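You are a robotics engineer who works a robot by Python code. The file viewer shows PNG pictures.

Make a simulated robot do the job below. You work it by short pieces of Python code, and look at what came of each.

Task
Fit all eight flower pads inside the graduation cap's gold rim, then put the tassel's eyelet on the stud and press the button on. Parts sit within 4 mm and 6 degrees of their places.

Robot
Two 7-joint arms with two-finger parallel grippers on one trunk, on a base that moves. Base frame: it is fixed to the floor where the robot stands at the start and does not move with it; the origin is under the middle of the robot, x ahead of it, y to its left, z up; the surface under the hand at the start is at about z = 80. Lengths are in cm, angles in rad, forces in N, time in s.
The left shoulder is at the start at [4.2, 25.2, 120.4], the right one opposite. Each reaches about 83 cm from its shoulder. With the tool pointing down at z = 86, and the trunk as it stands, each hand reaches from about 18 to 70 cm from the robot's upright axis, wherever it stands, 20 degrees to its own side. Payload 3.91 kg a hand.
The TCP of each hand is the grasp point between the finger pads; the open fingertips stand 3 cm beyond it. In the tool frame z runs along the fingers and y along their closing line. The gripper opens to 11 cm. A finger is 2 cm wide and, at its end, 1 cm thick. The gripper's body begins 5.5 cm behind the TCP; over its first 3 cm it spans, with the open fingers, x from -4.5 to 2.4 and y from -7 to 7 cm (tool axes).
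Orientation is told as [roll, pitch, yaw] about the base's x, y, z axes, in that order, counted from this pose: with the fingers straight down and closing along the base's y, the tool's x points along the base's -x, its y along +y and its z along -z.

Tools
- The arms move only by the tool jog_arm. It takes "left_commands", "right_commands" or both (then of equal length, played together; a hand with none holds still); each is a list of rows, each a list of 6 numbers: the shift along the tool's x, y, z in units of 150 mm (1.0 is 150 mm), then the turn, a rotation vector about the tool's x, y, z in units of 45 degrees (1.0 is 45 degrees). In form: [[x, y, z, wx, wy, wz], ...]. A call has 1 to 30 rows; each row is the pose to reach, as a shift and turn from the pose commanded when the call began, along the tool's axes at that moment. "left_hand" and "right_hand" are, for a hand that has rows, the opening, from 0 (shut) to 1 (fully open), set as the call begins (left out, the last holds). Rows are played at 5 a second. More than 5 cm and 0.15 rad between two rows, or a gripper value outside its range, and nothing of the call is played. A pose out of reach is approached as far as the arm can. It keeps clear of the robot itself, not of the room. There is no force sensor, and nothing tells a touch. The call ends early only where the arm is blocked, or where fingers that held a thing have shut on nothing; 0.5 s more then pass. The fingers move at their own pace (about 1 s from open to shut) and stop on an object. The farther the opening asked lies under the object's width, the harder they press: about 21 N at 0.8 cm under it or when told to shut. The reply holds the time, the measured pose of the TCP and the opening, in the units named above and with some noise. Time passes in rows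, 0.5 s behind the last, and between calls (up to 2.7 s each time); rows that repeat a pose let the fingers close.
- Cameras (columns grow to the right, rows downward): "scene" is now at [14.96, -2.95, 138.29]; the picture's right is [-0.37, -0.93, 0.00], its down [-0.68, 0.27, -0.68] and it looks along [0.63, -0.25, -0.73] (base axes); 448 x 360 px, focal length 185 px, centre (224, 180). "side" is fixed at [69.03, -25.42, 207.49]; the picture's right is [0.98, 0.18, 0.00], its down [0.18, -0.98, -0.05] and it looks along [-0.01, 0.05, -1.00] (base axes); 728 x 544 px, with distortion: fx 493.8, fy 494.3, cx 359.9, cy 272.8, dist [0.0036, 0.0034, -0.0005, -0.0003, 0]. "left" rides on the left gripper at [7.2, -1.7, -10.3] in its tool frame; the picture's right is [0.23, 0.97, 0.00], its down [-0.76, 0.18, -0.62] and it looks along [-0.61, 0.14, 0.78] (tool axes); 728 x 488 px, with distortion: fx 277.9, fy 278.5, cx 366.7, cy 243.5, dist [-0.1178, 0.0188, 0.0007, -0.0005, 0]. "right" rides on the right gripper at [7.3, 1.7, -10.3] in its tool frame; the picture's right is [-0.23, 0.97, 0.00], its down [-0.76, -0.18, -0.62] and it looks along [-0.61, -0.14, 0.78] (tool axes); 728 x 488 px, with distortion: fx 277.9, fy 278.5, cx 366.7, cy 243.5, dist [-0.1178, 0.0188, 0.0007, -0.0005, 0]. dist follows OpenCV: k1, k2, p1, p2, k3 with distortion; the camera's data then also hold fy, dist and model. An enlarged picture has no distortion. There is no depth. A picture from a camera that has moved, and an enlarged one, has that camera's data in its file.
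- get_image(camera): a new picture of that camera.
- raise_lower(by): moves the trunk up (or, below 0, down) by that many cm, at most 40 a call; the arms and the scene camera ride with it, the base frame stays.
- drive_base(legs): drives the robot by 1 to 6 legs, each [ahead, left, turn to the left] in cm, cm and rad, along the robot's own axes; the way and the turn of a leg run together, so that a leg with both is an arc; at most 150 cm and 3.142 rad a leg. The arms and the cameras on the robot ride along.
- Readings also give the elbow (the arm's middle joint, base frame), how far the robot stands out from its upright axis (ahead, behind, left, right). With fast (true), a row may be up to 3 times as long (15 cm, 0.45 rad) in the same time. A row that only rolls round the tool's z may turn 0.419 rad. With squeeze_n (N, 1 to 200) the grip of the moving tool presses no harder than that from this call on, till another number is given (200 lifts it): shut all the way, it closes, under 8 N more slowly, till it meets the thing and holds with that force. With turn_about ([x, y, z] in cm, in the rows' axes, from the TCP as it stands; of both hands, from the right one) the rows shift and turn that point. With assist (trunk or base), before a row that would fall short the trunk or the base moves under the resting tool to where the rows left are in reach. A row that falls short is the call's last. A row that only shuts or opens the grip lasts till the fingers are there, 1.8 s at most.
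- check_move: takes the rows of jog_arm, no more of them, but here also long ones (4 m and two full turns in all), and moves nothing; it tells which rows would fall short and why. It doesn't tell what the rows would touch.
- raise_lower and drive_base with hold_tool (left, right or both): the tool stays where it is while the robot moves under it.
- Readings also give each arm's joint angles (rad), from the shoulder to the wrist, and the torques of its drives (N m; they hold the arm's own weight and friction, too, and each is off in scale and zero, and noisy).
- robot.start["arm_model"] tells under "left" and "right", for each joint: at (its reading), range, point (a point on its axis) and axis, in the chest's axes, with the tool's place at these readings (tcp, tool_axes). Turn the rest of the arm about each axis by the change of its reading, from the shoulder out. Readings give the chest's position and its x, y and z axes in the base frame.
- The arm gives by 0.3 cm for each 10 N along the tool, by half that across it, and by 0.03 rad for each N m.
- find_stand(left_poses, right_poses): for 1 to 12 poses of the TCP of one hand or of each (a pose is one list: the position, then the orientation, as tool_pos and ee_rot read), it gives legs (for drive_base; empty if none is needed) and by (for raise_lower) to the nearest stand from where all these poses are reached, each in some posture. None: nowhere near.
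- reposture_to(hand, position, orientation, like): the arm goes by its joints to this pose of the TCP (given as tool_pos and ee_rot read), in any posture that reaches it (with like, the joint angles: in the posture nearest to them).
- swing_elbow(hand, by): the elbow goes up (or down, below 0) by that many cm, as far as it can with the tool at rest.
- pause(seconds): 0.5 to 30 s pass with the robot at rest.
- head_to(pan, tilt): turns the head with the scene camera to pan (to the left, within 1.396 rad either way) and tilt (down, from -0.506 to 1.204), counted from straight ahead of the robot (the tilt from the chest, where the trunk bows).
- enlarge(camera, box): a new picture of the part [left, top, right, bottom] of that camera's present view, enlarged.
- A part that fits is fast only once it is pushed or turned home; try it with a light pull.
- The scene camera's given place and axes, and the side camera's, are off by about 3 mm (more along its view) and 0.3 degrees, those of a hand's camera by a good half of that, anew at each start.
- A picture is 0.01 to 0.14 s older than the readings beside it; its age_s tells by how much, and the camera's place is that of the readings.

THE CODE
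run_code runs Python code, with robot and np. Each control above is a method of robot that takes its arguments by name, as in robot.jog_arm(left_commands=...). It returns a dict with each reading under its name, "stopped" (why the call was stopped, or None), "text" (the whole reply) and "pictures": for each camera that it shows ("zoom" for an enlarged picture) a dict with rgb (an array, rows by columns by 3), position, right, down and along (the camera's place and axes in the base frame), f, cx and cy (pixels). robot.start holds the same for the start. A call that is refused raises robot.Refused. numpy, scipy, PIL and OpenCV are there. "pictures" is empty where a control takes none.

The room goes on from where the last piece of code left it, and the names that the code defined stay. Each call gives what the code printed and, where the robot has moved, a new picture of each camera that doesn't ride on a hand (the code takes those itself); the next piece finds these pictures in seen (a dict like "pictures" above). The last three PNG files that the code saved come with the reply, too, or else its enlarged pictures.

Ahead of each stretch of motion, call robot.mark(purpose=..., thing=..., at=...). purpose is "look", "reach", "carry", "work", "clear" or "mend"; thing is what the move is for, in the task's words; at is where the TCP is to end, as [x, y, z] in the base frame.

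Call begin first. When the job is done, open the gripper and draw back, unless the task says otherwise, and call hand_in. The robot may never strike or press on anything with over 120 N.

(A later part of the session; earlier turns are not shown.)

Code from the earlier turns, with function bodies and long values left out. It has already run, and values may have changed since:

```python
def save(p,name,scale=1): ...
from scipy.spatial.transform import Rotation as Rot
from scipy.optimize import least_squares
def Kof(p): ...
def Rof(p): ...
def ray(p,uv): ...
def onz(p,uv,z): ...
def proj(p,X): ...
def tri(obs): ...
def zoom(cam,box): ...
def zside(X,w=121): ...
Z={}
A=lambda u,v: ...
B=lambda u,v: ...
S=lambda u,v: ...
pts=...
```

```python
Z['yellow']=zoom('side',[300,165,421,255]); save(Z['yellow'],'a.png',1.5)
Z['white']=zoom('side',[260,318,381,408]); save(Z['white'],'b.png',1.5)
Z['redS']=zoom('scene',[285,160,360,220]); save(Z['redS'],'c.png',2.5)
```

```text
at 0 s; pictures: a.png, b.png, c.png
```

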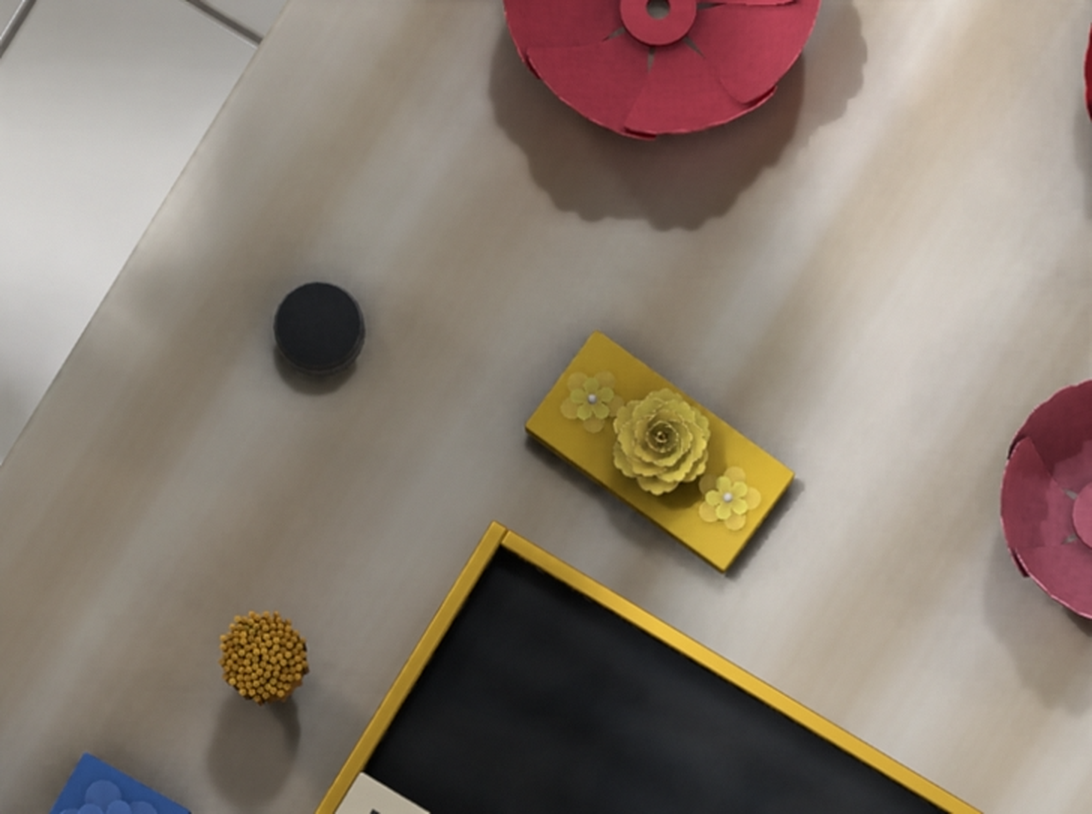

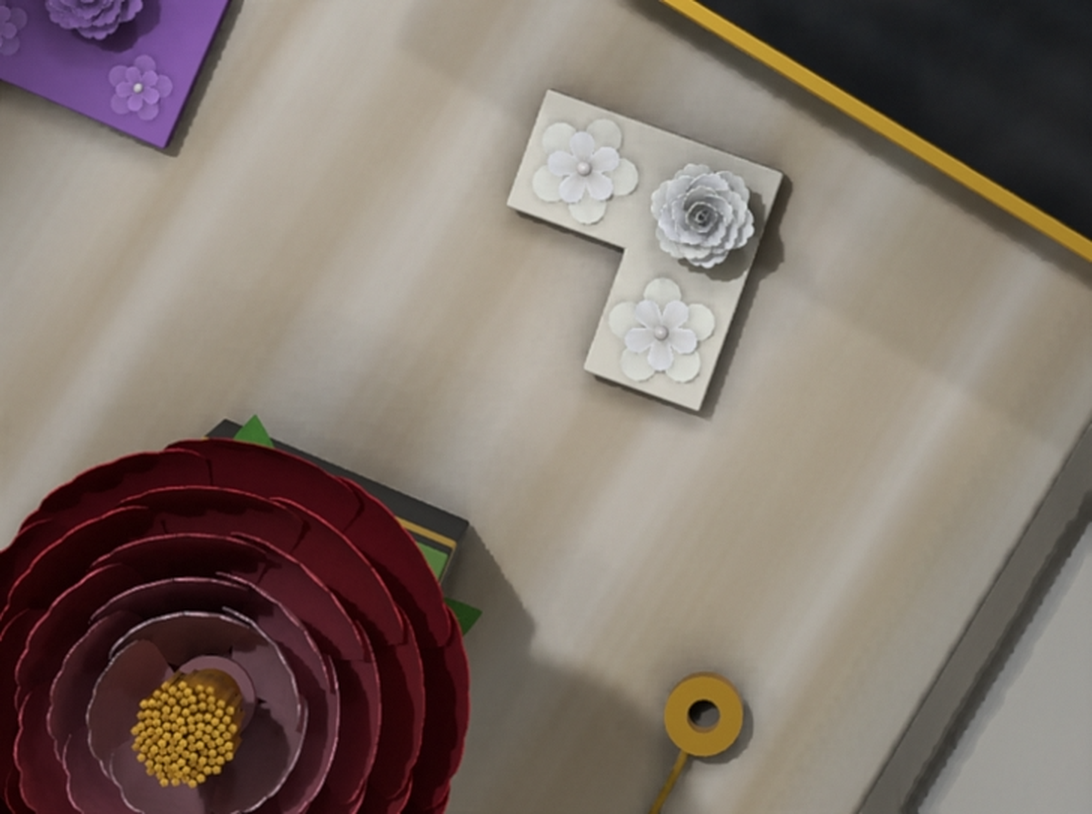

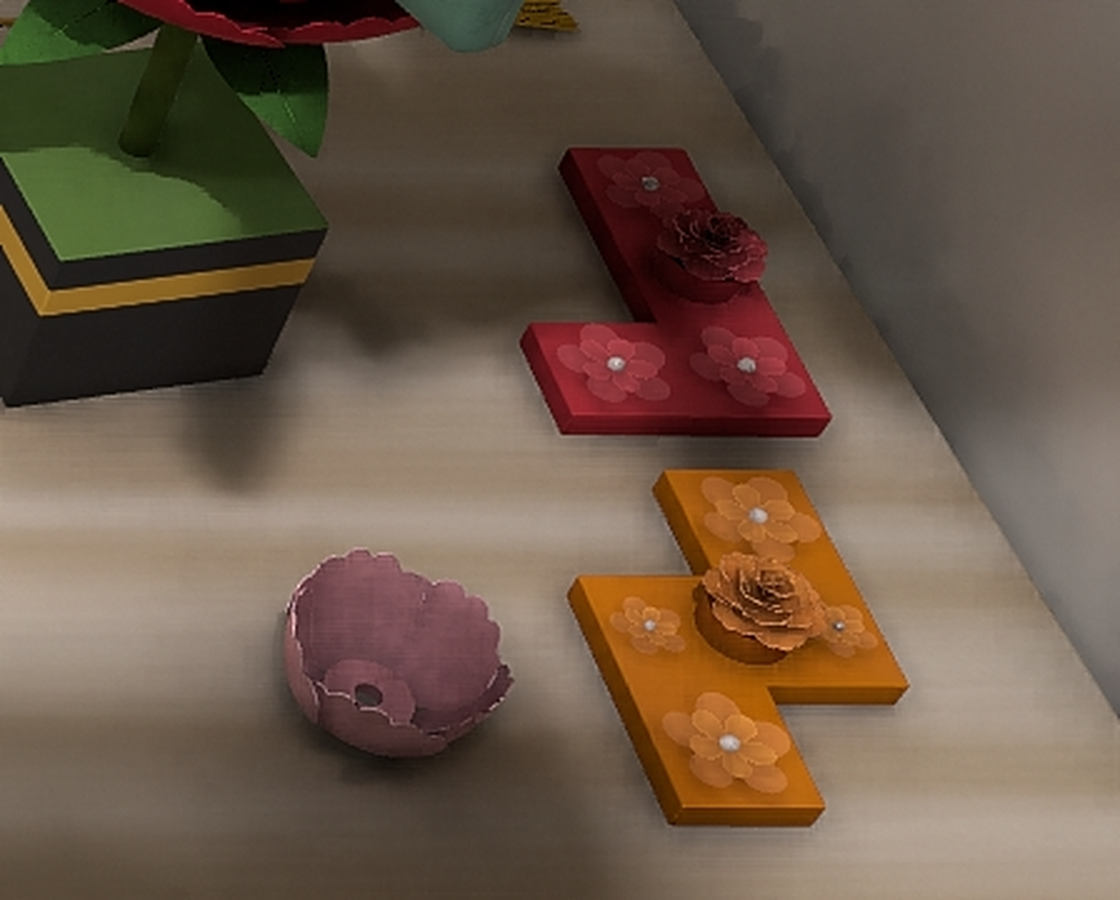

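```python
np.set_printoptions(precision=3,suppress=True,linewidth=160)
def O(name,u,v):
    p=Z[name]; s=2.5 if p['rgb'].shape[1]==448 else 1.5
    return (p,(u/s,v/s))
OBS={
'blue_b1':[('blue',647,113),('blueS',127,564)],'blue_b2':[('blue',521,333),('blueS',410,554)],'blue_b3':[('blue',475,160),('blueS',279,678)],'blue_b4':[('blue',411,271),('blueS',425,672)],
'pur_b1':[('blue',238,539),('blueS',792,676)],'pur_b2':[('blue',381,601),('blueS',741,532)],'pur_b3':[('blue',318,746),('blueS',906,511)],'pur_b4':[('blue',174,684),('blueS',965,653)],
'wh_b1':[('white',584,168),('blueS',668,181)],'wh_b2':[('white',661,333),('blueS',742,78)],
'ye_b1':[('yellow',592,399),('btnS',387,409)],'ye_b2':[('yellow',728,497),('btnS',433,274)],
'cy_b1':[('cyan',322,473),('pinkS',748,755)],'cy_b2':[('cyan',545,584),('pinkS',833,545)],
'pi_b1':[('pink',441,454),('pinkS',749,228)],'pi_b2':[('pink',480,339),('pinkS',629,246)],'pi_b3':[('pink',637,261),('pinkS',533,188)],'pi_b4':[('pink',756,301),('pinkS',559,117)],
'red_b1':[('red',549,437),('redS',616,363)],'red_b2':[('red',478,547),('redS',747,365)],'red_b3':[('red',694,690),('redS',650,184)],
'or_b1':[('red',209,137),('redS',729,743)],'or_b2':[('red',329,188),('redS',650,625)],'or_b3':[('red',234,335),('redS',839,626)],'or_b4':[('red',354,386),('redS',758,516)],
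'blue_c1':[('blue',627,33),('blueS',62,627)],'blue_c2':[('blue',731,94),('blueS',61,518)],'blue_c3':[('blue',547,417),('blueS',470,503)],'blue_c4':[('blue',331,294),('blueS',502,736)],'blue_c5':[('blue',453,81),('blueS',211,746)],
'pur_c1':[('blue',216,480),('blueS',754,733)],'pur_c2':[('blue',444,576),('blueS',676,504)],'pur_c3':[('blue',344,806),('blueS',936,471)],'pur_c4':[('blue',116,708),('blueS',1034,694)],
'blue_r':[('blue',578,218),('blueS',271,514)],'pur_r':[('blue',267,644),('blueS',862,551)],'wh_r':[('white',701,216),('blueS',633,59)],'ye_r':[('yellow',661,437),('btnS',398,298)],'cy_r':[('cyan',438,508),('pinkS',768,606)],'pi_r':[('pink',614,356),('pinkS',634,133)],'red_r':[('red',573,637),('redS',719,229)],'or_r':[('red',264,274),('redS',772,584)],
'eye':[('tas',703,85),('tasS',187,310)],'btn':[('yellow',319,326),('btnS',428,649)],'flowertop':[('red',815,219),('tasS',591,27)],'rodtop':[('cyan',858,36),('pinkS',126,104)],
'pot_b':[('white',468,522),('tasS',208,518)],'pot_b2':[('white',223,420),('tasS',308,706)],
'cap_nl':[('capA',495,71),('capS',103,690)],'cap_nr':[('capA',60,781),('capS',998,690)],'cap_fr':[('capB',553,796),('capS',928,158)],
'plaqL':[('capA',473,390),('capS',416,583)],'plaqR':[('capA',338,614),('capS',689,580)],'stud':[('capA',636,638),('capS',554,337)],
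}
P={}
for k,o in OBS.items():
    X,res=tri([O(*a) for a in o]); P[k]=X; print(k,X,res)
Z['L1']=zoom('left',[110,30,290,170]); save(Z['L1'],'a.png',1.5)
Z['R1']=zoom('right',[400,90,580,210]); save(Z['R1'],'b.png',1.5)
Z['R2']=zoom('right',[170,70,380,220]); save(Z['R2'],'c.png',1.5)
```

```text
blue_b1 [ 54.888 -17.354  80.045] [0.06, 0.06]
blue_b2 [ 52.468 -24.234  80.074] [0.1, 0.1]
blue_b3 [ 50.255 -19.594  80.012] [0.1, 0.1]
blue_b4 [ 49.04  -23.047  80.056] [0.1, 0.1]
pur_b1 [ 45.56  -31.477  80.057] [0.15, 0.15]
pur_b2 [ 49.912 -32.489  80.115] [0.15, 0.15]
pur_b3 [ 48.905 -36.845  80.126] [0.15, 0.15]
pur_b4 [ 44.533 -35.847  80.096] [0.15, 0.15]
wh_b1 [ 61.817 -36.831  80.156] [0.14, 0.14]
wh_b2 [ 64.812 -41.011  80.152] [0.13, 0.13]
ye_b1 [66.411 -2.464 80.009] [0.02, 0.02]
ye_b2 [70.758 -4.639 80.107] [0.07, 0.07]
cy_b1 [67.33  22.399 80.059] [0.06, 0.06]
cy_b2 [74.277 20.295 80.064] [0.04, 0.04]
pi_b1 [89.377 22.838 80.095] [0.04, 0.04]
pi_b2 [89.932 26.407 80.074] [0.05, 0.05]
pi_b3 [94.04  29.475 80.104] [0.05, 0.05]
pi_b4 [97.652 28.948 80.047] [0.05, 0.05]
red_b1 [ 47.255 -61.716  80.307] [0.22, 0.22]
red_b2 [ 45.849 -65.07   80.298] [0.23, 0.23]
red_b3 [ 52.566 -67.889  80.236] [0.22, 0.22]
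or_b1 [ 36.219 -55.224  80.269] [0.23, 0.23]
or_b2 [ 39.814 -56.039  80.251] [0.24, 0.24]
or_b3 [ 37.965 -60.513  80.293] [0.24, 0.24]
or_b4 [ 41.559 -61.316  80.271] [0.24, 0.24]
blue_c1 [ 53.867 -15.174  79.747] [0.06, 0.06]
blue_c2 [ 57.134 -16.359  79.729] [0.05, 0.05]
blue_c3 [ 53.589 -26.49   79.783] [0.13, 0.13]
blue_c4 [ 46.839 -24.112  79.718] [0.12, 0.12]
blue_c5 [ 49.198 -17.398  79.721] [0.04, 0.04]
pur_c1 [ 44.589 -29.923  79.762] [0.12, 0.12]
pur_c2 [ 51.514 -31.487  79.846] [0.15, 0.15]
pur_c3 [ 49.901 -38.422  79.892] [0.17, 0.17]
pur_c4 [ 42.969 -36.853  79.895] [0.19, 0.19]
blue_r [ 53.701 -20.787  81.956] [0.11, 0.11]
pur_r [ 47.235 -34.143  81.836] [0.15, 0.15]
wh_r [ 65.391 -37.41   81.699] [0.12, 0.12]
ye_r [68.567 -3.539 81.84 ] [0.04, 0.04]
cy_r [70.806 21.258 81.866] [0.02, 0.02]
pi_r [93.525 25.807 81.739] [0.06, 0.06]
red_r [ 49.249 -66.45   81.994] [0.18, 0.18]
or_r [ 38.906 -58.232  82.032] [0.22, 0.22]
eye [ 67.909 -51.411  79.934] [0.14, 0.14]
btn [58.276 -1.795 80.018] [0.05, 0.05]
flowertop [ 55.807 -50.157  99.064] [0.18, 0.18]
rodtop [79.014 29.905 96.306] [0.07, 0.07]
pot_b [ 60.296 -47.398  79.135] [0.16, 0.16]
pot_b2 [ 52.869 -45.808  79.17 ] [0.18, 0.18]
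cap_nl [64.52  -7.473 86.585] [0.07, 0.07]
cap_nr [ 56.29  -28.666  86.37 ] [0.12, 0.12]
cap_fr [ 77.563 -36.879  86.142] [0.13, 0.13]
plaqL [ 65.471 -16.15   86.328] [0.06, 0.06]
plaqR [ 62.917 -22.863  86.329] [0.11, 0.11]
stud [ 70.985 -22.117  88.623] [0.09, 0.09]
at 0 s; pictures: a.png, b.png, c.png
```

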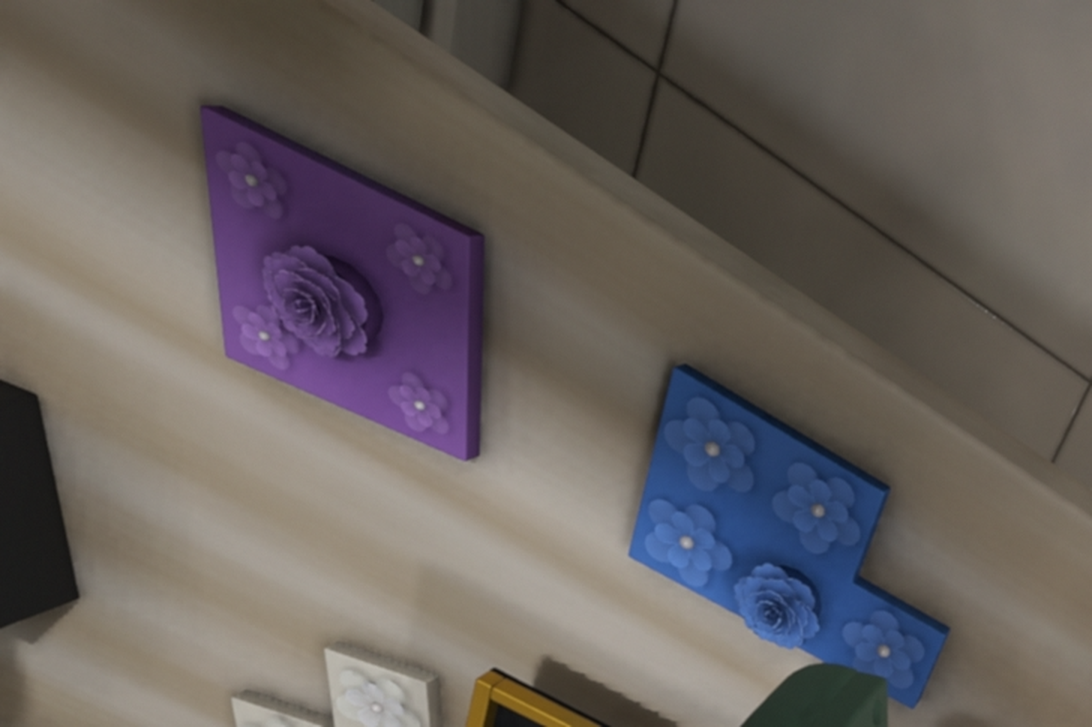

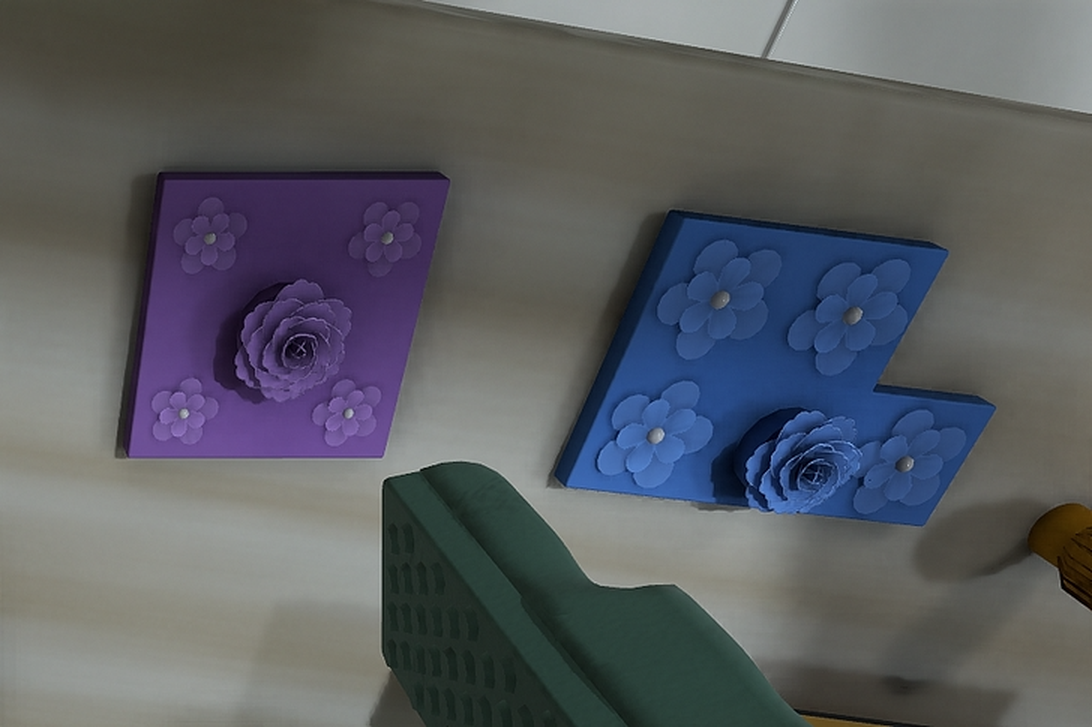

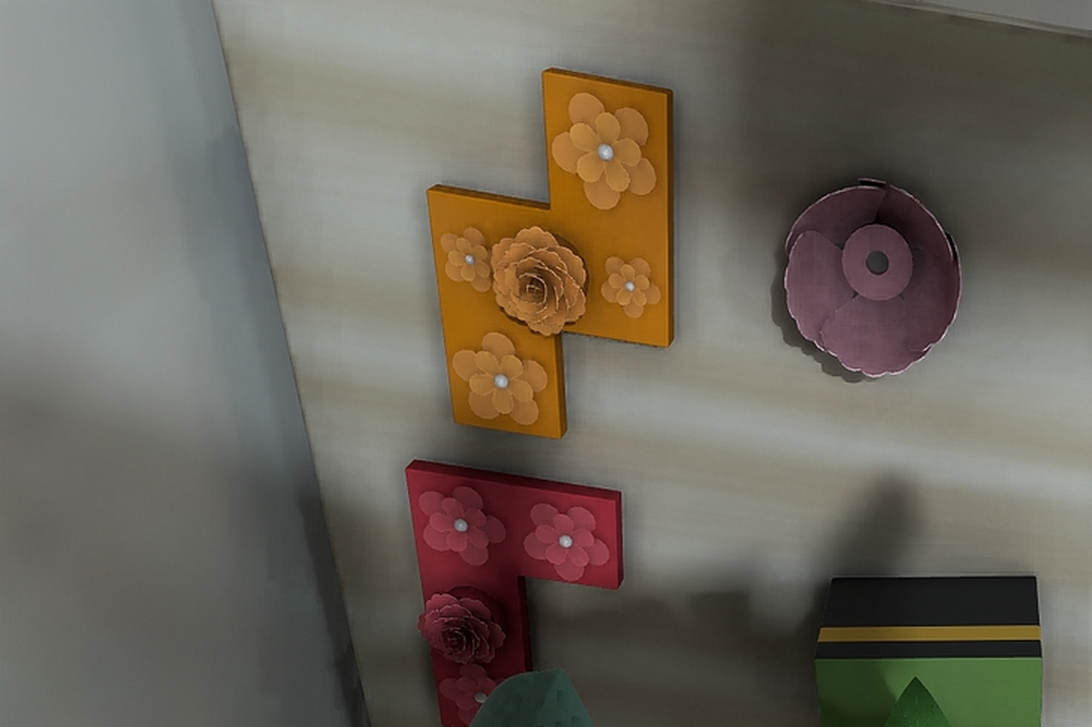

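```python
Z['L2']=zoom('left',[290,170,470,290]); save(Z['L2'],'a.png',1.5)
Z['L3']=zoom('left',[70,140,250,270]); save(Z['L3'],'b.png',1.5)
Z['R3']=zoom('right',[570,150,728,300]); save(Z['R3'],'c.png',1.5)
```

```text
at 0 s; pictures: a.png, b.png, c.png
```

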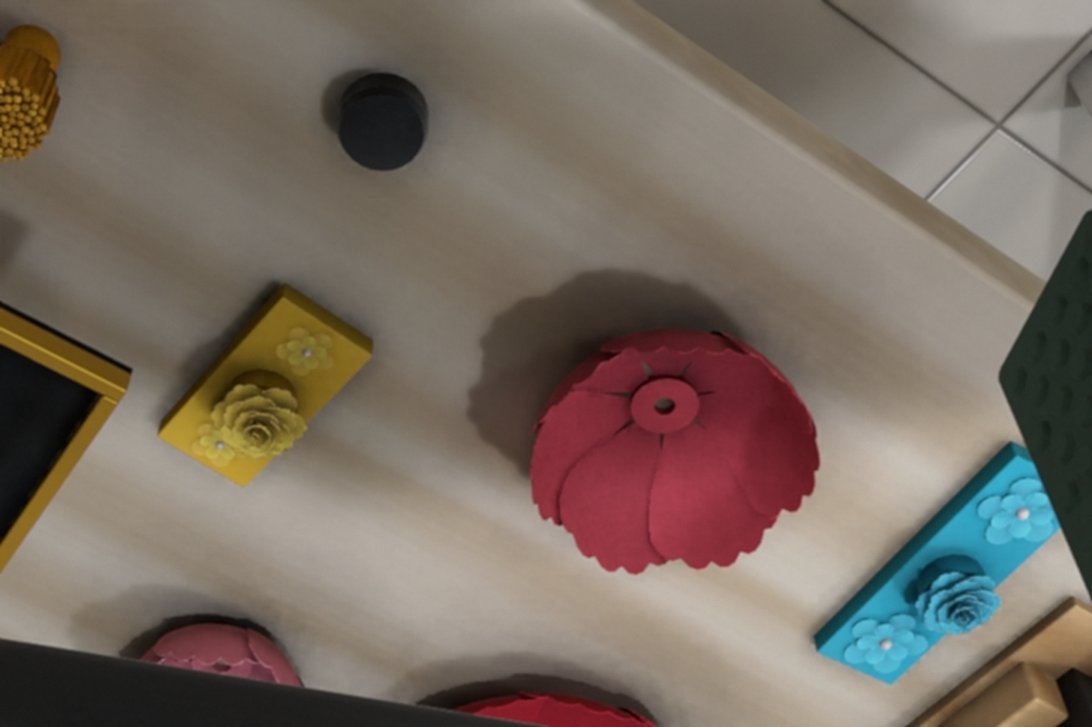

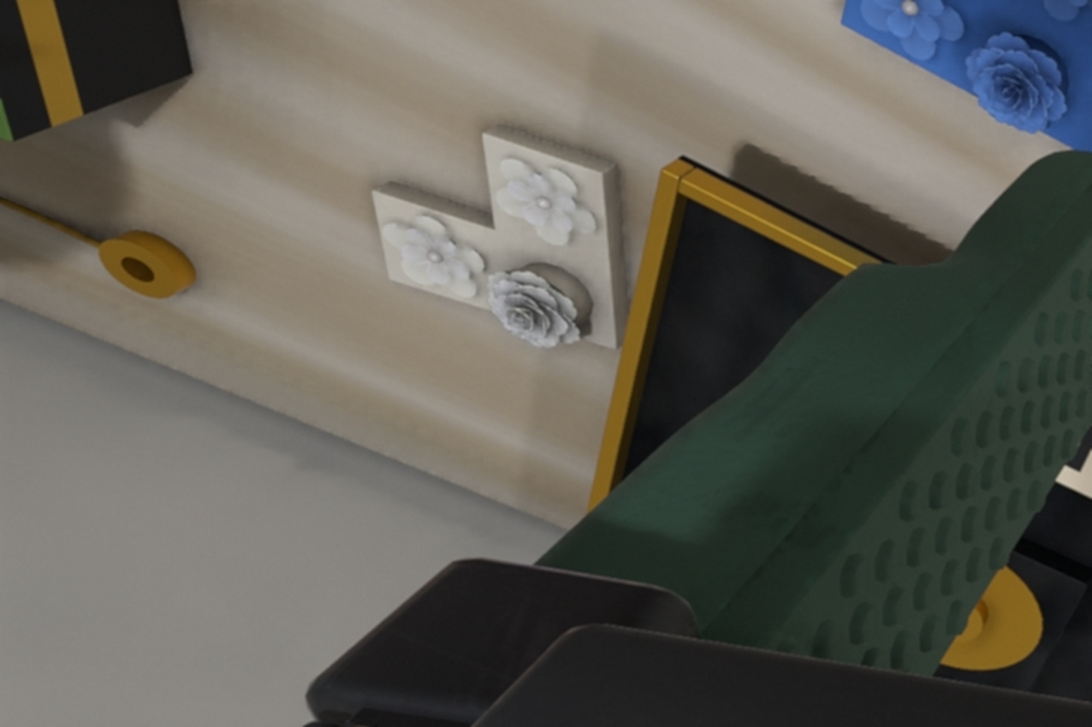

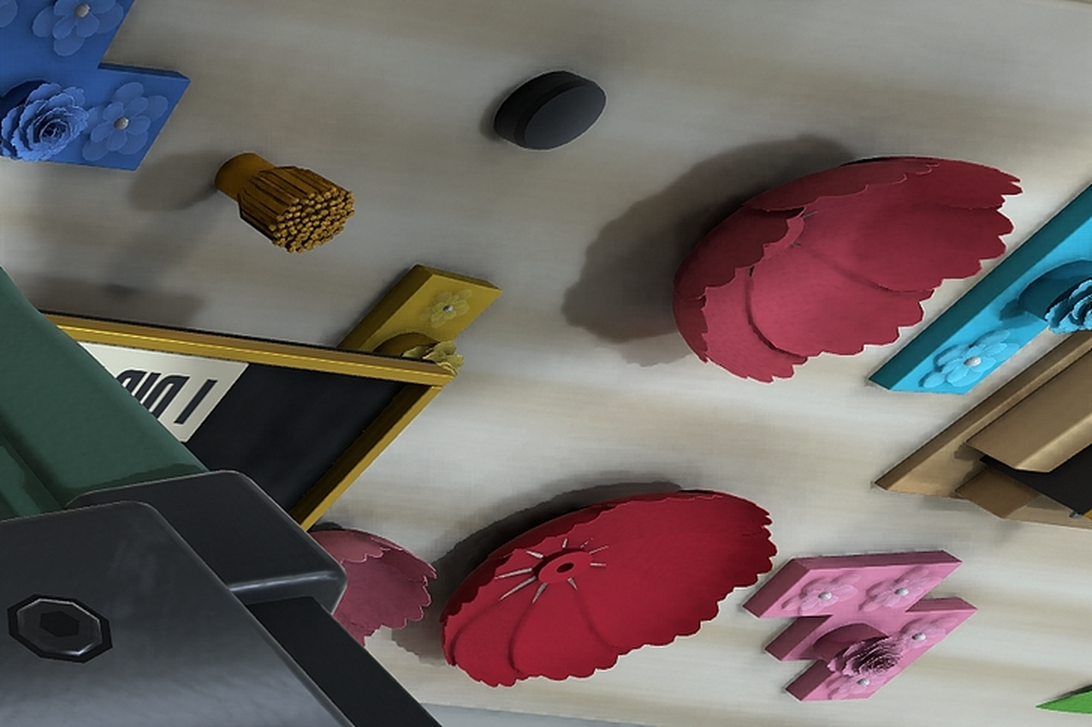

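```python
Z['R4']=zoom('right',[380,195,501,276]); save(Z['R4'],'a.png',1.5)
save(zoom('side',[0,0,400,300]),'b.png',1.5)
save(zoom('side',[0,244,400,544]),'c.png',1.5)
```

```text
at 0 s; pictures: a.png, b.png, c.png
```

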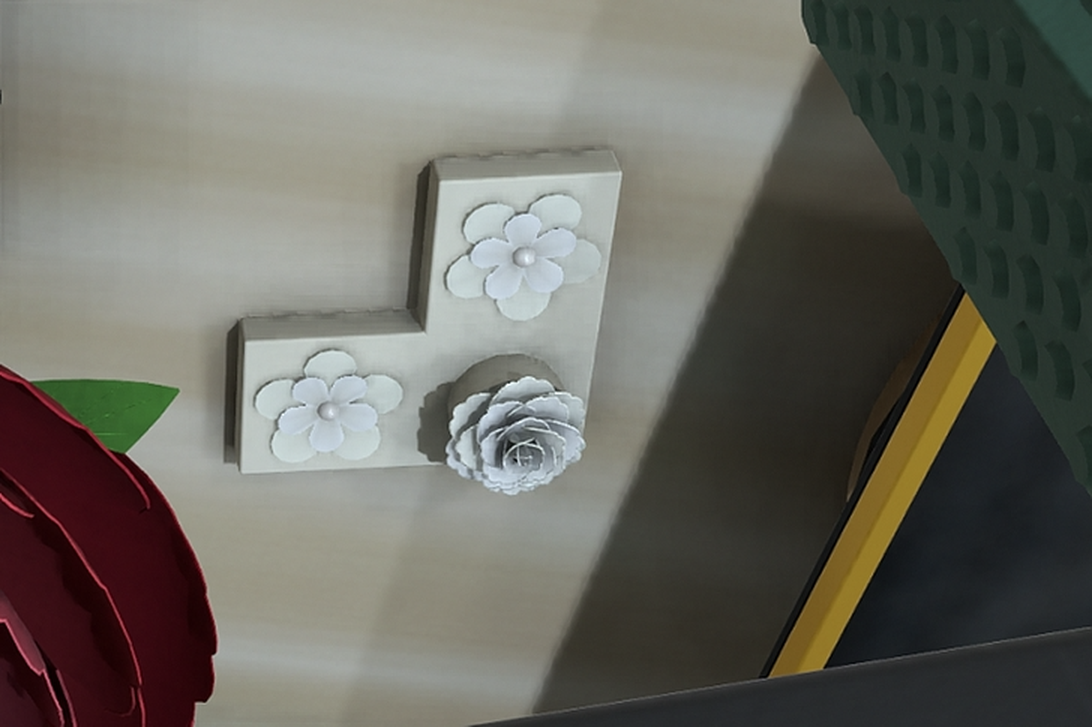

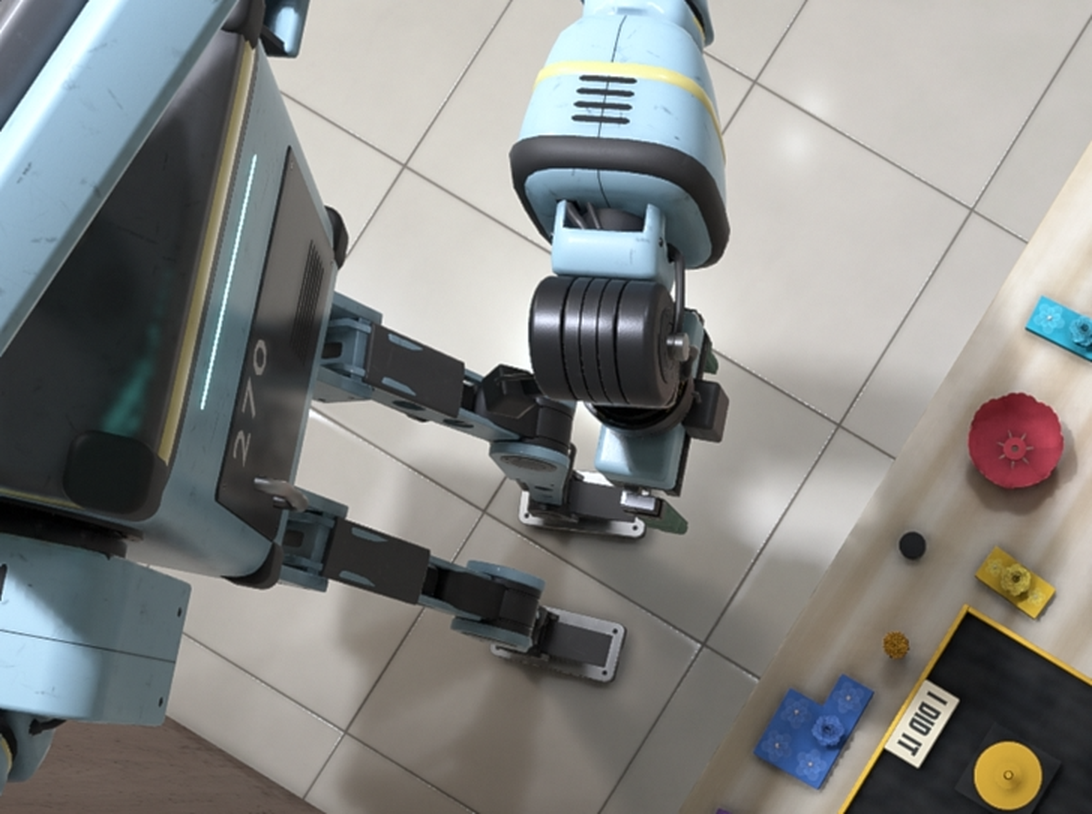

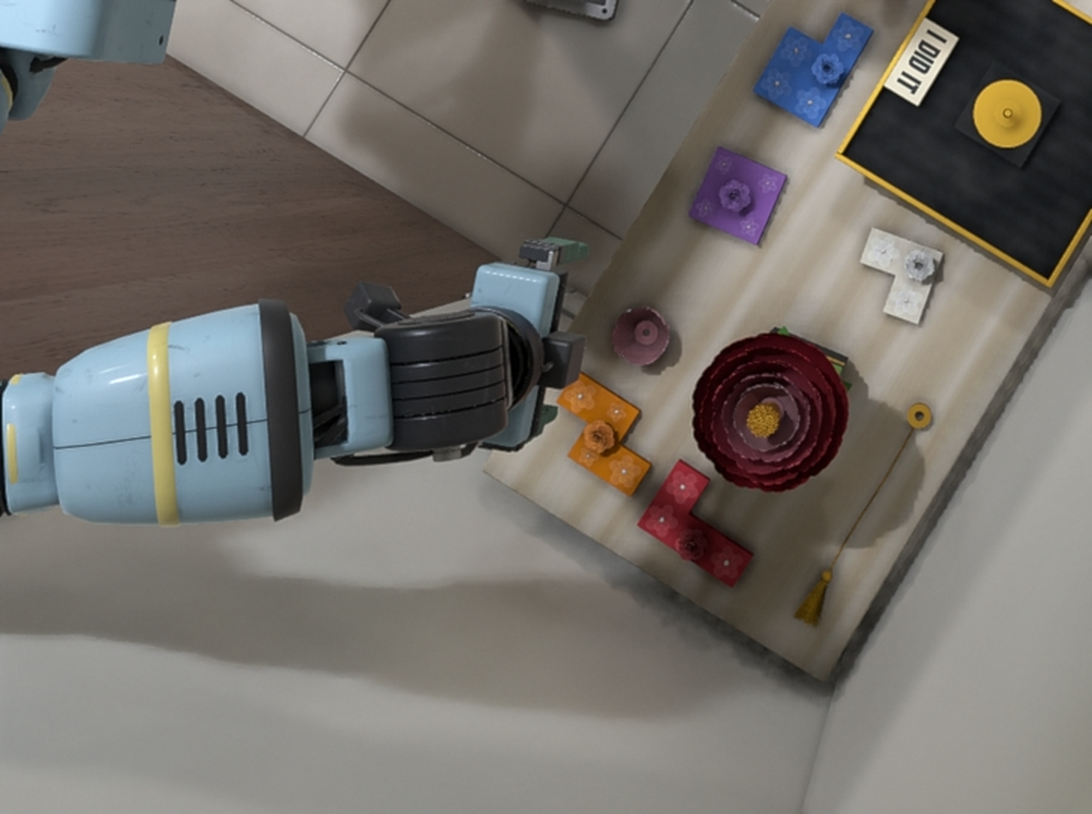

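```python
add={'pur_b1':[('L1',418,260),('R1',387,238)],'pur_b2':[('L1',419,405),('R1',349,413)],'pur_b3':[('L1',264,336),('R1',183,413)],'pur_b4':[('L1',251,181),('R1',209,238)],
'blue_b1':[('L1',884,651),('R1',905,464),('R3',122,123)],'blue_b2':[('L1',686,543),('R1',656,435),('L3',909,8)],'blue_b3':[('L1',818,511),('R1',853,315),('R3',83,11)],'blue_b4':[('L1',712,449),('R1',719,300)],
'wh_b1':[('L1',375,707),('L3',543,203),('R4',524,258)],'wh_b2':[('L3',434,256),('R4',328,411)],
'ye_b1':[('L2',306,353),('R3',448,309)],'ye_b2':[('L2',220,447)],'cy_b1':[('L2',1023,514)],'cy_b2':[('L2',886,644),('R3',975,362)],
'pi_b1':[('R3',825,595)],'pi_b2':[('R3',903,592)],'pi_b3':[('R3',920,636)],'pi_b4':[('R3',865,682)],
'or_b1':[('R2',605,152)],'or_b2':[('R2',630,286)],'or_b3':[('R2',469,259)],'or_b4':[('R2',501,381)],'red_b1':[('R2',566,541)],'red_b2':[('R2',460,525)],'red_b3':[('R2',480,698)],
'eye':[('L3',137,269)],'cap_nl':[('L2',122,396),('R3',455,378)],'cap_nr':[('L3',662,170),('L1',476,680)],
'pur_c1':[('L1',470,236),('R1',449,180)],'pur_c2':[('L1',466,460),('R1',384,458)],'pur_c3':[('L1',226,356),('R1',128,458)],'pur_c4':[('L1',201,106),('R1',163,181)],
'blue_c1':[('L1',945,633),('R1',995,406)],'blue_c2':[('L1',912,709),('R1',925,526)],'blue_c3':[('L1',628,554),('R1',566,487)],'blue_c4':[('L1',673,368),('R1',684,218)],'blue_c5':[('L1',884,494),('R1',948,251)],
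}
for k,v in add.items(): OBS[k]=[o for o in OBS[k] if o[0][0] not in 'LR']+v
def camof(n):
    if n[0]=='L': return 'left'
    if n[0]=='R': return 'right'
    return 'scene' if n.endswith('S') else 'side'
def corr(p,d):
    # d: shift (cm) and rotation in the camera's own axes
    R=Rof(p); q=dict(p); q['position']=np.array(p['position'],float)+R.T@d[:3]
    R2=Rot.from_rotvec(d[3:6]).as_matrix().T@R
    q['right'],q['down'],q['along']=R2; return q
cams=['side','scene','left','right']
keys=[k for k in OBS if not k.endswith('_r') and k not in('btn','flowertop','cap_nl','cap_nr','cap_fr','pot_b','pot_b2')]
big=[k for k in keys if '_b' in k and k[:2] not in('pu','ye') and k not in('or_b2','or_b3')]
small=[k for k in keys if '_b' in k and k not in big]
cor=[k for k in keys if '_c' in k]
for n in Z:
    if n[0] in 'LR': print(n,Z[n]['position'],Z[n]['along'])
def fun(x):
    D={c:x[6*i:6*i+6] for i,c in enumerate(cams)}; Xs=x[24:].reshape(-1,3); res=[]
    ZZ={n:corr(Z[n],D[camof(n)]) for n in Z}
    for k,X in zip(keys,Xs):
        for n,u,v in OBS[k]:
            p,uv=O(n,u,v); res+=list((proj(ZZ[n],X)-uv)/(0.6 if '_b' in k else 1.2))
    for g in (big,small,cor):
        z=np.array([Xs[keys.index(k)][2] for k in g]); res+=list((z-z.mean())/0.01)
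    for c in cams:
        s=(0.3,0.3,0.6,.005,.005,.005) if c in('side','scene') else (0.17,0.17,0.3,.003,.003,.003)
        res+=list(D[c]/np.array(s))
    return np.array(res)
x0=np.r_[np.zeros(24),np.concatenate([P[k] for k in keys])]
sol=least_squares(fun,x0,loss='soft_l1',max_nfev=15,x_scale='jac')
D={c:sol.x[6*i:6*i+6] for i,c in enumerate(cams)}
for c in cams: print(c,D[c][:3],np.degrees(D[c][3:]))
print(np.sqrt(np.mean(sol.fun**2)))
for k in OBS:
    X,res=tri([(corr(O(*a)[0],D[camof(a[0])]),O(*a)[1]) for a in OBS[k]]); P[k]=X; print(k,X,res)
```

```text
L1 [ 35.84  -4.58 123.29] [ 0.606  0.141 -0.783]
R1 [ 33.03 -42.41 119.81] [ 0.608 -0.144 -0.781]
R2 [ 33.03 -42.41 119.81] [ 0.608 -0.144 -0.781]
L2 [ 35.84  -4.58 123.29] [ 0.606  0.141 -0.783]
L3 [ 35.84  -4.58 123.29] [ 0.606  0.141 -0.783]
R3 [ 33.03 -42.41 119.81] [ 0.608 -0.144 -0.781]
R4 [ 33.03 -42.41 119.81] [ 0.608 -0.144 -0.781]
side [-0.018  0.018 -0.306] [-0.009 -0.009  0.029]
scene [-0.071  0.004  0.312] [ 0.001 -0.039  0.073]
left [ 0.108 -0.063  0.399] [ 0.028  0.196 -0.019]
right [-0.352 -0.154  0.04 ] [ 0.131 -0.1   -0.141]
1.7132245997107274
blue_b1 [ 54.894 -17.281  80.109] [0.07, 0.02, 0.07, 0.01, 0.01]
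blue_b2 [ 52.471 -24.16   80.155] [0.04, 0.01, 0.02, 0.02, 0.03]
blue_b3 [ 50.256 -19.509  80.15 ] [0.04, 0.04, 0.05, 0.01, 0.04]
blue_b4 [ 49.041 -22.974  80.143] [0.03, 0.01, 0.04, 0.02]
pur_b1 [ 45.541 -31.396  80.162] [0.03, 0.01, 0.05, 0.02]
pur_b2 [ 49.902 -32.403  80.188] [0.03, 0.02, 0.02, 0.03]
pur_b3 [ 48.898 -36.784  80.172] [0.02, 0.02, 0.03, 0.01]
pur_b4 [ 44.526 -35.78   80.18 ] [0.02, 0.03, 0.04, 0.01]
wh_b1 [ 61.837 -36.787  80.172] [0.0, 0.04, 0.03, 0.04, 0.02]
wh_b2 [ 64.836 -40.983  80.126] [0.02, 0.04, 0.02, 0.02]
ye_b1 [66.461 -2.403 80.053] [0.09, 0.05, 0.17, 0.06]
ye_b2 [70.769 -4.545 80.215] [0.05, 0.14, 0.19]
cy_b1 [67.271 22.402 80.377] [0.14, 0.12, 0.23]
cy_b2 [74.338 20.365 80.12 ] [0.11, 0.07, 0.29, 0.14]
pi_b1 [89.504 22.852 79.942] [0.07, 0.09, 0.1]
pi_b2 [90.041 26.415 79.974] [0.05, 0.07, 0.07]
pi_b3 [94.186 29.509 79.927] [0.07, 0.11, 0.11]
pi_b4 [97.79  28.967 79.919] [0.05, 0.07, 0.08]
red_b1 [ 47.285 -61.742  80.163] [0.01, 0.0, 0.01]
red_b2 [ 45.879 -65.127  80.141] [0.03, 0.01, 0.05]
red_b3 [ 52.621 -67.953  80.101] [0.03, 0.05, 0.07]
or_b1 [ 36.234 -55.205  80.177] [0.01, 0.01, 0.02]
or_b2 [ 39.833 -56.019  80.152] [0.03, 0.02, 0.01]
or_b3 [ 37.982 -60.529  80.162] [0.02, 0.01, 0.03]
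or_b4 [ 41.589 -61.336  80.14 ] [0.02, 0.01, 0.02]
blue_c1 [ 53.834 -15.094  79.826] [0.05, 0.05, 0.09, 0.02]
blue_c2 [ 57.11  -16.26   79.906] [0.1, 0.03, 0.07, 0.05]
blue_c3 [ 53.546 -26.396  79.901] [0.06, 0.03, 0.07, 0.06]
blue_c4 [ 46.828 -24.034  79.92 ] [0.03, 0.04, 0.02, 0.03]
blue_c5 [ 49.204 -17.313  79.867] [0.1, 0.02, 0.07, 0.02]
pur_c1 [ 44.566 -29.83   79.895] [0.05, 0.03, 0.06, 0.04]
pur_c2 [ 51.493 -31.404  79.938] [0.04, 0.02, 0.05, 0.05]
pur_c3 [ 49.896 -38.357  79.953] [0.03, 0.03, 0.04, 0.03]
pur_c4 [ 42.965 -36.775  79.974] [0.04, 0.01, 0.05, 0.03]
blue_r [ 53.687 -20.739  82.039] [0.01, 0.01]
pur_r [ 47.239 -34.083  81.865] [0.01, 0.01]
wh_r [ 65.409 -37.387  81.633] [0.02, 0.02]
ye_r [68.552 -3.53  81.906] [0.01, 0.01]
cy_r [70.804 21.218 81.976] [0.03, 0.03]
pi_r [93.574 25.795 81.756] [0.1, 0.1]
red_r [ 49.286 -66.491  81.825] [0.04, 0.04]
or_r [ 38.931 -58.228  81.919] [0.0, 0.0]
eye [ 67.94  -51.42   79.854] [0.01, 0.05, 0.04]
btn [58.25  -1.792 80.172] [0.02, 0.02]
flowertop [ 55.829 -50.169  98.921] [0.0, 0.0]
rodtop [79.05  29.885 96.323] [0.01, 0.01]
pot_b [ 60.324 -47.384  79.044] [0.01, 0.01]
pot_b2 [ 52.889 -45.777  79.111] [0.01, 0.01]
cap_nl [64.543 -7.397 86.415] [0.05, 0.15, 0.15, 0.17]
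cap_nr [ 56.298 -28.609  86.342] [0.02, 0.03, 0.03, 0.01]
cap_fr [ 77.608 -36.881  86.022] [0.01, 0.01]
plaqL [ 65.459 -16.122  86.344] [0.01, 0.01]
plaqR [ 62.909 -22.828  86.327] [0.02, 0.02]
stud [ 70.99  -22.095  88.577] [0.01, 0.01]
at 0 s; pictures: none, as the robot has not moved
```

```python
for n in Z:
    print(n,Z[n]['f'],Z[n]['cx'],Z[n]['cy'],Z[n]['rgb'].shape,Z[n]['right'],Z[n]['down'], [k for k in Z[n]])
Xs=sol.x[24:].reshape(-1,3)
for n in Z:
    out=[]
    for k,X in zip(keys,Xs):
        for m,u,v in OBS[k]:
            if m==n:
                p,uv=O(n,u,v); out.append((k,np.round(proj(corr(p,D[camof(n)]),X)-uv,1).tolist()))
    print(n,out)
print(sol.nfev,sol.status)
```

```text
capA 2969.7 360.2 348.3 (543, 728, 3) [0.984 0.177 0.   ] [ 0.177 -0.983 -0.051] ['position', 'right', 'down', 'along', 'f', 'cx', 'cy', 'age_s', 'rgb']
capB 2971.6 209.8 65.8 (543, 728, 3) [0.984 0.177 0.   ] [ 0.177 -0.983 -0.051] ['position', 'right', 'down', 'along', 'f', 'cx', 'cy', 'age_s', 'rgb']
capS 1106.9 262.8 269.6 (360, 448, 3) [-0.37  -0.929  0.   ] [-0.679  0.271 -0.682] ['position', 'right', 'down', 'along', 'f', 'cx', 'cy', 'age_s', 'rgb']
blue 2971.6 721.1 167.8 (543, 728, 3) [0.984 0.177 0.   ] [ 0.177 -0.983 -0.051] ['position', 'right', 'down', 'along', 'f', 'cx', 'cy', 'age_s', 'rgb']
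blueS 1106.9 71.7 90.4 (360, 448, 3) [-0.37  -0.929  0.   ] [-0.679  0.271 -0.682] ['position', 'right', 'down', 'along', 'f', 'cx', 'cy', 'age_s', 'rgb']
btnS 1106.9 442.0 90.4 (360, 448, 3) [-0.37  -0.929  0.   ] [-0.679  0.271 -0.682] ['position', 'right', 'down', 'along', 'f', 'cx', 'cy', 'age_s', 'rgb']
red 2973.6 1022.1 -614.0 (543, 728, 3) [0.984 0.177 0.   ] [ 0.177 -0.983 -0.051] ['position', 'right', 'down', 'along', 'f', 'cx', 'cy', 'age_s', 'rgb']
tas 2969.7 600.7 -691.1 (543, 728, 3) [0.984 0.177 0.   ] [ 0.177 -0.983 -0.051] ['position', 'right', 'down', 'along', 'f', 'cx', 'cy', 'age_s', 'rgb']
tasS 1106.9 -244.9 239.7 (360, 448, 3) [-0.37  -0.929  0.   ] [-0.679  0.271 -0.682] ['position', 'right', 'down', 'along', 'f', 'cx', 'cy', 'age_s', 'rgb']
pink 2973.6 -361.9 1159.3 (543, 728, 3) [0.984 0.177 0.   ] [ 0.177 -0.983 -0.051] ['position', 'right', 'down', 'along', 'f', 'cx', 'cy', 'age_s', 'rgb']
cyan 2973.6 59.2 1249.5 (543, 728, 3) [0.984 0.177 0.   ] [ 0.177 -0.983 -0.051] ['position', 'right', 'down', 'along', 'f', 'cx', 'cy', 'age_s', 'rgb']
pinkS 1026.3 935.7 138.5 (360, 448, 3) [-0.37  -0.929  0.   ] [-0.679  0.271 -0.682] ['position', 'right', 'down', 'along', 'f', 'cx', 'cy', 'age_s', 'rgb']
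yellow 2969.7 360.2 648.4 (543, 728, 3) [0.984 0.177 0.   ] [ 0.177 -0.983 -0.051] ['position', 'right', 'down', 'along', 'f', 'cx', 'cy', 'age_s', 'rgb']
white 2971.6 601.1 -271.0 (543, 728, 3) [0.984 0.177 0.   ] [ 0.177 -0.983 -0.051] ['position', 'right', 'down', 'along', 'f', 'cx', 'cy', 'age_s', 'rgb']
redS 1106.9 -364.4 120.3 (360, 448, 3) [-0.37  -0.929  0.   ] [-0.679  0.271 -0.682] ['position', 'right', 'down', 'along', 'f', 'cx', 'cy', 'age_s', 'rgb']
L1 748.0 881.3 686.2 (485, 728, 3) [-0.228  0.974 -0.002] [0.762 0.18  0.622] ['position', 'right', 'down', 'along', 'f', 'cx', 'cy', 'age_s', 'rgb']
R1 970.9 -113.9 602.6 (485, 728, 3) [ 0.228  0.974 -0.003] [ 0.761 -0.177  0.624] ['position', 'right', 'down', 'along', 'f', 'cx', 'cy', 'age_s', 'rgb']
R2 788.6 656.8 551.8 (485, 728, 3) [ 0.228  0.974 -0.003] [ 0.761 -0.177  0.624] ['position', 'right', 'down', 'along', 'f', 'cx', 'cy', 'age_s', 'rgb']
L2 1098.7 308.4 298.0 (485, 728, 3) [-0.228  0.974 -0.002] [0.762 0.18  0.622] ['position', 'right', 'down', 'along', 'f', 'cx', 'cy', 'age_s', 'rgb']
L3 883.6 1106.9 387.9 (485, 728, 3) [-0.228  0.974 -0.002] [0.762 0.18  0.622] ['position', 'right', 'down', 'along', 'f', 'cx', 'cy', 'age_s', 'rgb']
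R3 736.8 -463.2 304.5 (485, 728, 3) [ 0.228  0.974 -0.003] [ 0.761 -0.177  0.624] ['position', 'right', 'down', 'along', 'f', 'cx', 'cy', 'age_s', 'rgb']
R4 1611.8 -77.2 290.9 (485, 728, 3) [ 0.228  0.974 -0.003] [ 0.761 -0.177  0.624] ['position', 'right', 'down', 'along', 'f', 'cx', 'cy', 'age_s', 'rgb']
capA [('plaqL', [0.0, -0.0]), ('plaqR', [-0.2, 0.3]), ('stud', [-0.1, 0.2])]
capB []
capS [('plaqL', [0.2, 0.0]), ('plaqR', [-0.4, -0.0]), ('stud', [-0.3, -0.0])]
blue [('blue_b1', [0.6, -0.7]), ('blue_b2', [0.6, -0.8]), ('blue_b3', [0.4, -0.6]), ('blue_b4', [0.6, -0.4]), ('pur_b1', [-0.4, -0.1]), ('pur_b2', [-0.0, -0.1]), ('pur_b3', [-0.1, -0.0]), ('pur_b4', [-0.2, 0.1]), ('blue_c1', [0.3, -1.2]), ('blue_c2', [1.2, -1.9]), ('blue_c3', [-0.1, -0.2]), ('blue_c4', [0.4, -0.0]), ('blue_c5', [2.0, -1.9]), ('pur_c1', [0.2, -0.3]), ('pur_c2', [0.2, 0.3]), ('pur_c3', [0.3, 0.6]), ('pur_c4', [-0.1, 1.0])]
blueS [('blue_b1', [0.4, -0.1]), ('blue_b2', [-0.2, 0.0]), ('blue_b3', [-0.5, -0.1]), ('blue_b4', [0.0, 0.0]), ('pur_b1', [0.2, 0.1]), ('pur_b2', [-0.2, 0.2]), ('pur_b3', [0.4, 0.1]), ('pur_b4', [0.6, 0.1]), ('wh_b1', [-0.2, -0.6]), ('wh_b2', [0.3, -0.6]), ('blue_c1', [-0.2, 1.0]), ('blue_c2', [-0.4, 0.3]), ('blue_c3', [-0.4, 0.5]), ('blue_c4', [-0.1, 0.2]), ('blue_c5', [-0.1, 0.4]), ('pur_c1', [0.7, 0.6]), ('pur_c2', [-0.3, 0.6]), ('pur_c3', [-0.0, 0.6]), ('pur_c4', [-0.1, 1.1])]
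btnS [('ye_b1', [0.0, -0.4]), ('ye_b2', [-1.3, 0.2])]
red [('red_b1', [-0.0, 0.3]), ('red_b2', [-0.3, 0.4]), ('red_b3', [0.2, 0.0]), ('or_b1', [-0.2, 0.1]), ('or_b2', [-0.4, 0.2]), ('or_b3', [-0.3, 0.4]), ('or_b4', [-0.3, 0.4])]
tas [('eye', [-0.3, -0.2])]
tasS [('eye', [0.7, -0.8])]
pink [('pi_b1', [-0.3, 0.3]), ('pi_b2', [-0.3, 0.2]), ('pi_b3', [-0.3, 0.4]), ('pi_b4', [-0.4, 0.2])]
cyan [('cy_b1', [0.4, -1.0]), ('cy_b2', [0.2, -0.0]), ('rodtop', [-0.2, 0.3])]
pinkS [('cy_b1', [-0.2, -0.3]), ('cy_b2', [0.2, 0.0]), ('pi_b1', [0.2, -0.1]), ('pi_b2', [0.3, -0.3]), ('pi_b3', [0.1, -0.1]), ('pi_b4', [0.1, -0.6]), ('rodtop', [-0.4, 0.1])]
yellow [('ye_b1', [0.3, -0.2]), ('ye_b2', [0.4, -0.1])]
white [('wh_b1', [0.4, 0.1]), ('wh_b2', [0.1, -0.3])]
redS [('red_b1', [-0.1, 0.1]), ('red_b2', [-0.0, -0.1]), ('red_b3', [-0.0, -0.5]), ('or_b1', [-0.1, 0.4]), ('or_b2', [-0.6, 0.2]), ('or_b3', [-0.0, 0.3]), ('or_b4', [-0.2, -0.2])]
L1 [('blue_b1', [-2.0, -0.6]), ('blue_b2', [-0.2, -0.3]), ('blue_b3', [-1.1, -0.4]), ('blue_b4', [-1.0, 0.0]), ('pur_b1', [0.4, 1.2]), ('pur_b2', [0.1, 0.3]), ('pur_b3', [0.8, 0.3]), ('pur_b4', [1.4, 0.8]), ('wh_b1', [0.7, 0.5]), ('blue_c1', [-1.3, 0.6]), ('blue_c2', [-0.7, -0.9]), ('blue_c3', [0.2, 1.2]), ('blue_c4', [1.2, -0.0]), ('blue_c5', [-0.6, -0.7]), ('pur_c1', [0.6, 1.5]), ('pur_c2', [1.0, 0.9]), ('pur_c3', [2.5, 0.6]), ('pur_c4', [2.6, 1.3])]
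R1 [('blue_b1', [0.1, 0.1]), ('blue_b2', [-0.3, 0.5]), ('blue_b3', [-0.0, 0.2]), ('blue_b4', [-0.2, -0.3]), ('pur_b1', [-1.2, -0.1]), ('pur_b2', [-1.7, -0.1]), ('pur_b3', [-0.8, -0.1]), ('pur_b4', [-0.9, -0.3]), ('blue_c1', [-0.9, -0.3]), ('blue_c2', [-3.1, -0.4]), ('blue_c3', [-3.0, -0.6]), ('blue_c4', [-2.7, -0.4]), ('blue_c5', [-1.2, -0.3]), ('pur_c1', [-2.7, -0.7]), ('pur_c2', [-2.8, -1.2]), ('pur_c3', [-2.0, -1.2]), ('pur_c4', [-2.6, -1.1])]
R2 [('red_b1', [0.3, -0.0]), ('red_b2', [1.2, -0.1]), ('red_b3', [1.3, -1.0]), ('or_b1', [0.2, 0.3]), ('or_b2', [0.0, 0.3]), ('or_b3', [0.6, 0.2]), ('or_b4', [0.5, -0.1])]
L2 [('ye_b1', [-3.8, -2.7]), ('ye_b2', [-3.6, -3.2]), ('cy_b1', [-6.4, -3.1]), ('cy_b2', [-5.8, -3.6])]
L3 [('blue_b2', [-0.1, -0.8]), ('wh_b1', [-0.0, -0.7]), ('wh_b2', [0.0, -0.1]), ('eye', [0.2, 0.2])]
R3 [('blue_b1', [-0.1, -0.0]), ('blue_b3', [-0.6, -0.6]), ('ye_b1', [1.8, 0.1]), ('cy_b2', [3.0, 0.2]), ('pi_b1', [5.0, 1.6]), ('pi_b2', [4.1, 1.3]), ('pi_b3', [5.1, 2.1]), ('pi_b4', [4.3, 1.9])]
R4 [('wh_b1', [-0.6, -0.6]), ('wh_b2', [-0.2, -0.0])]
15 0
at 0 s; pictures: none, as the robot has not moved
```

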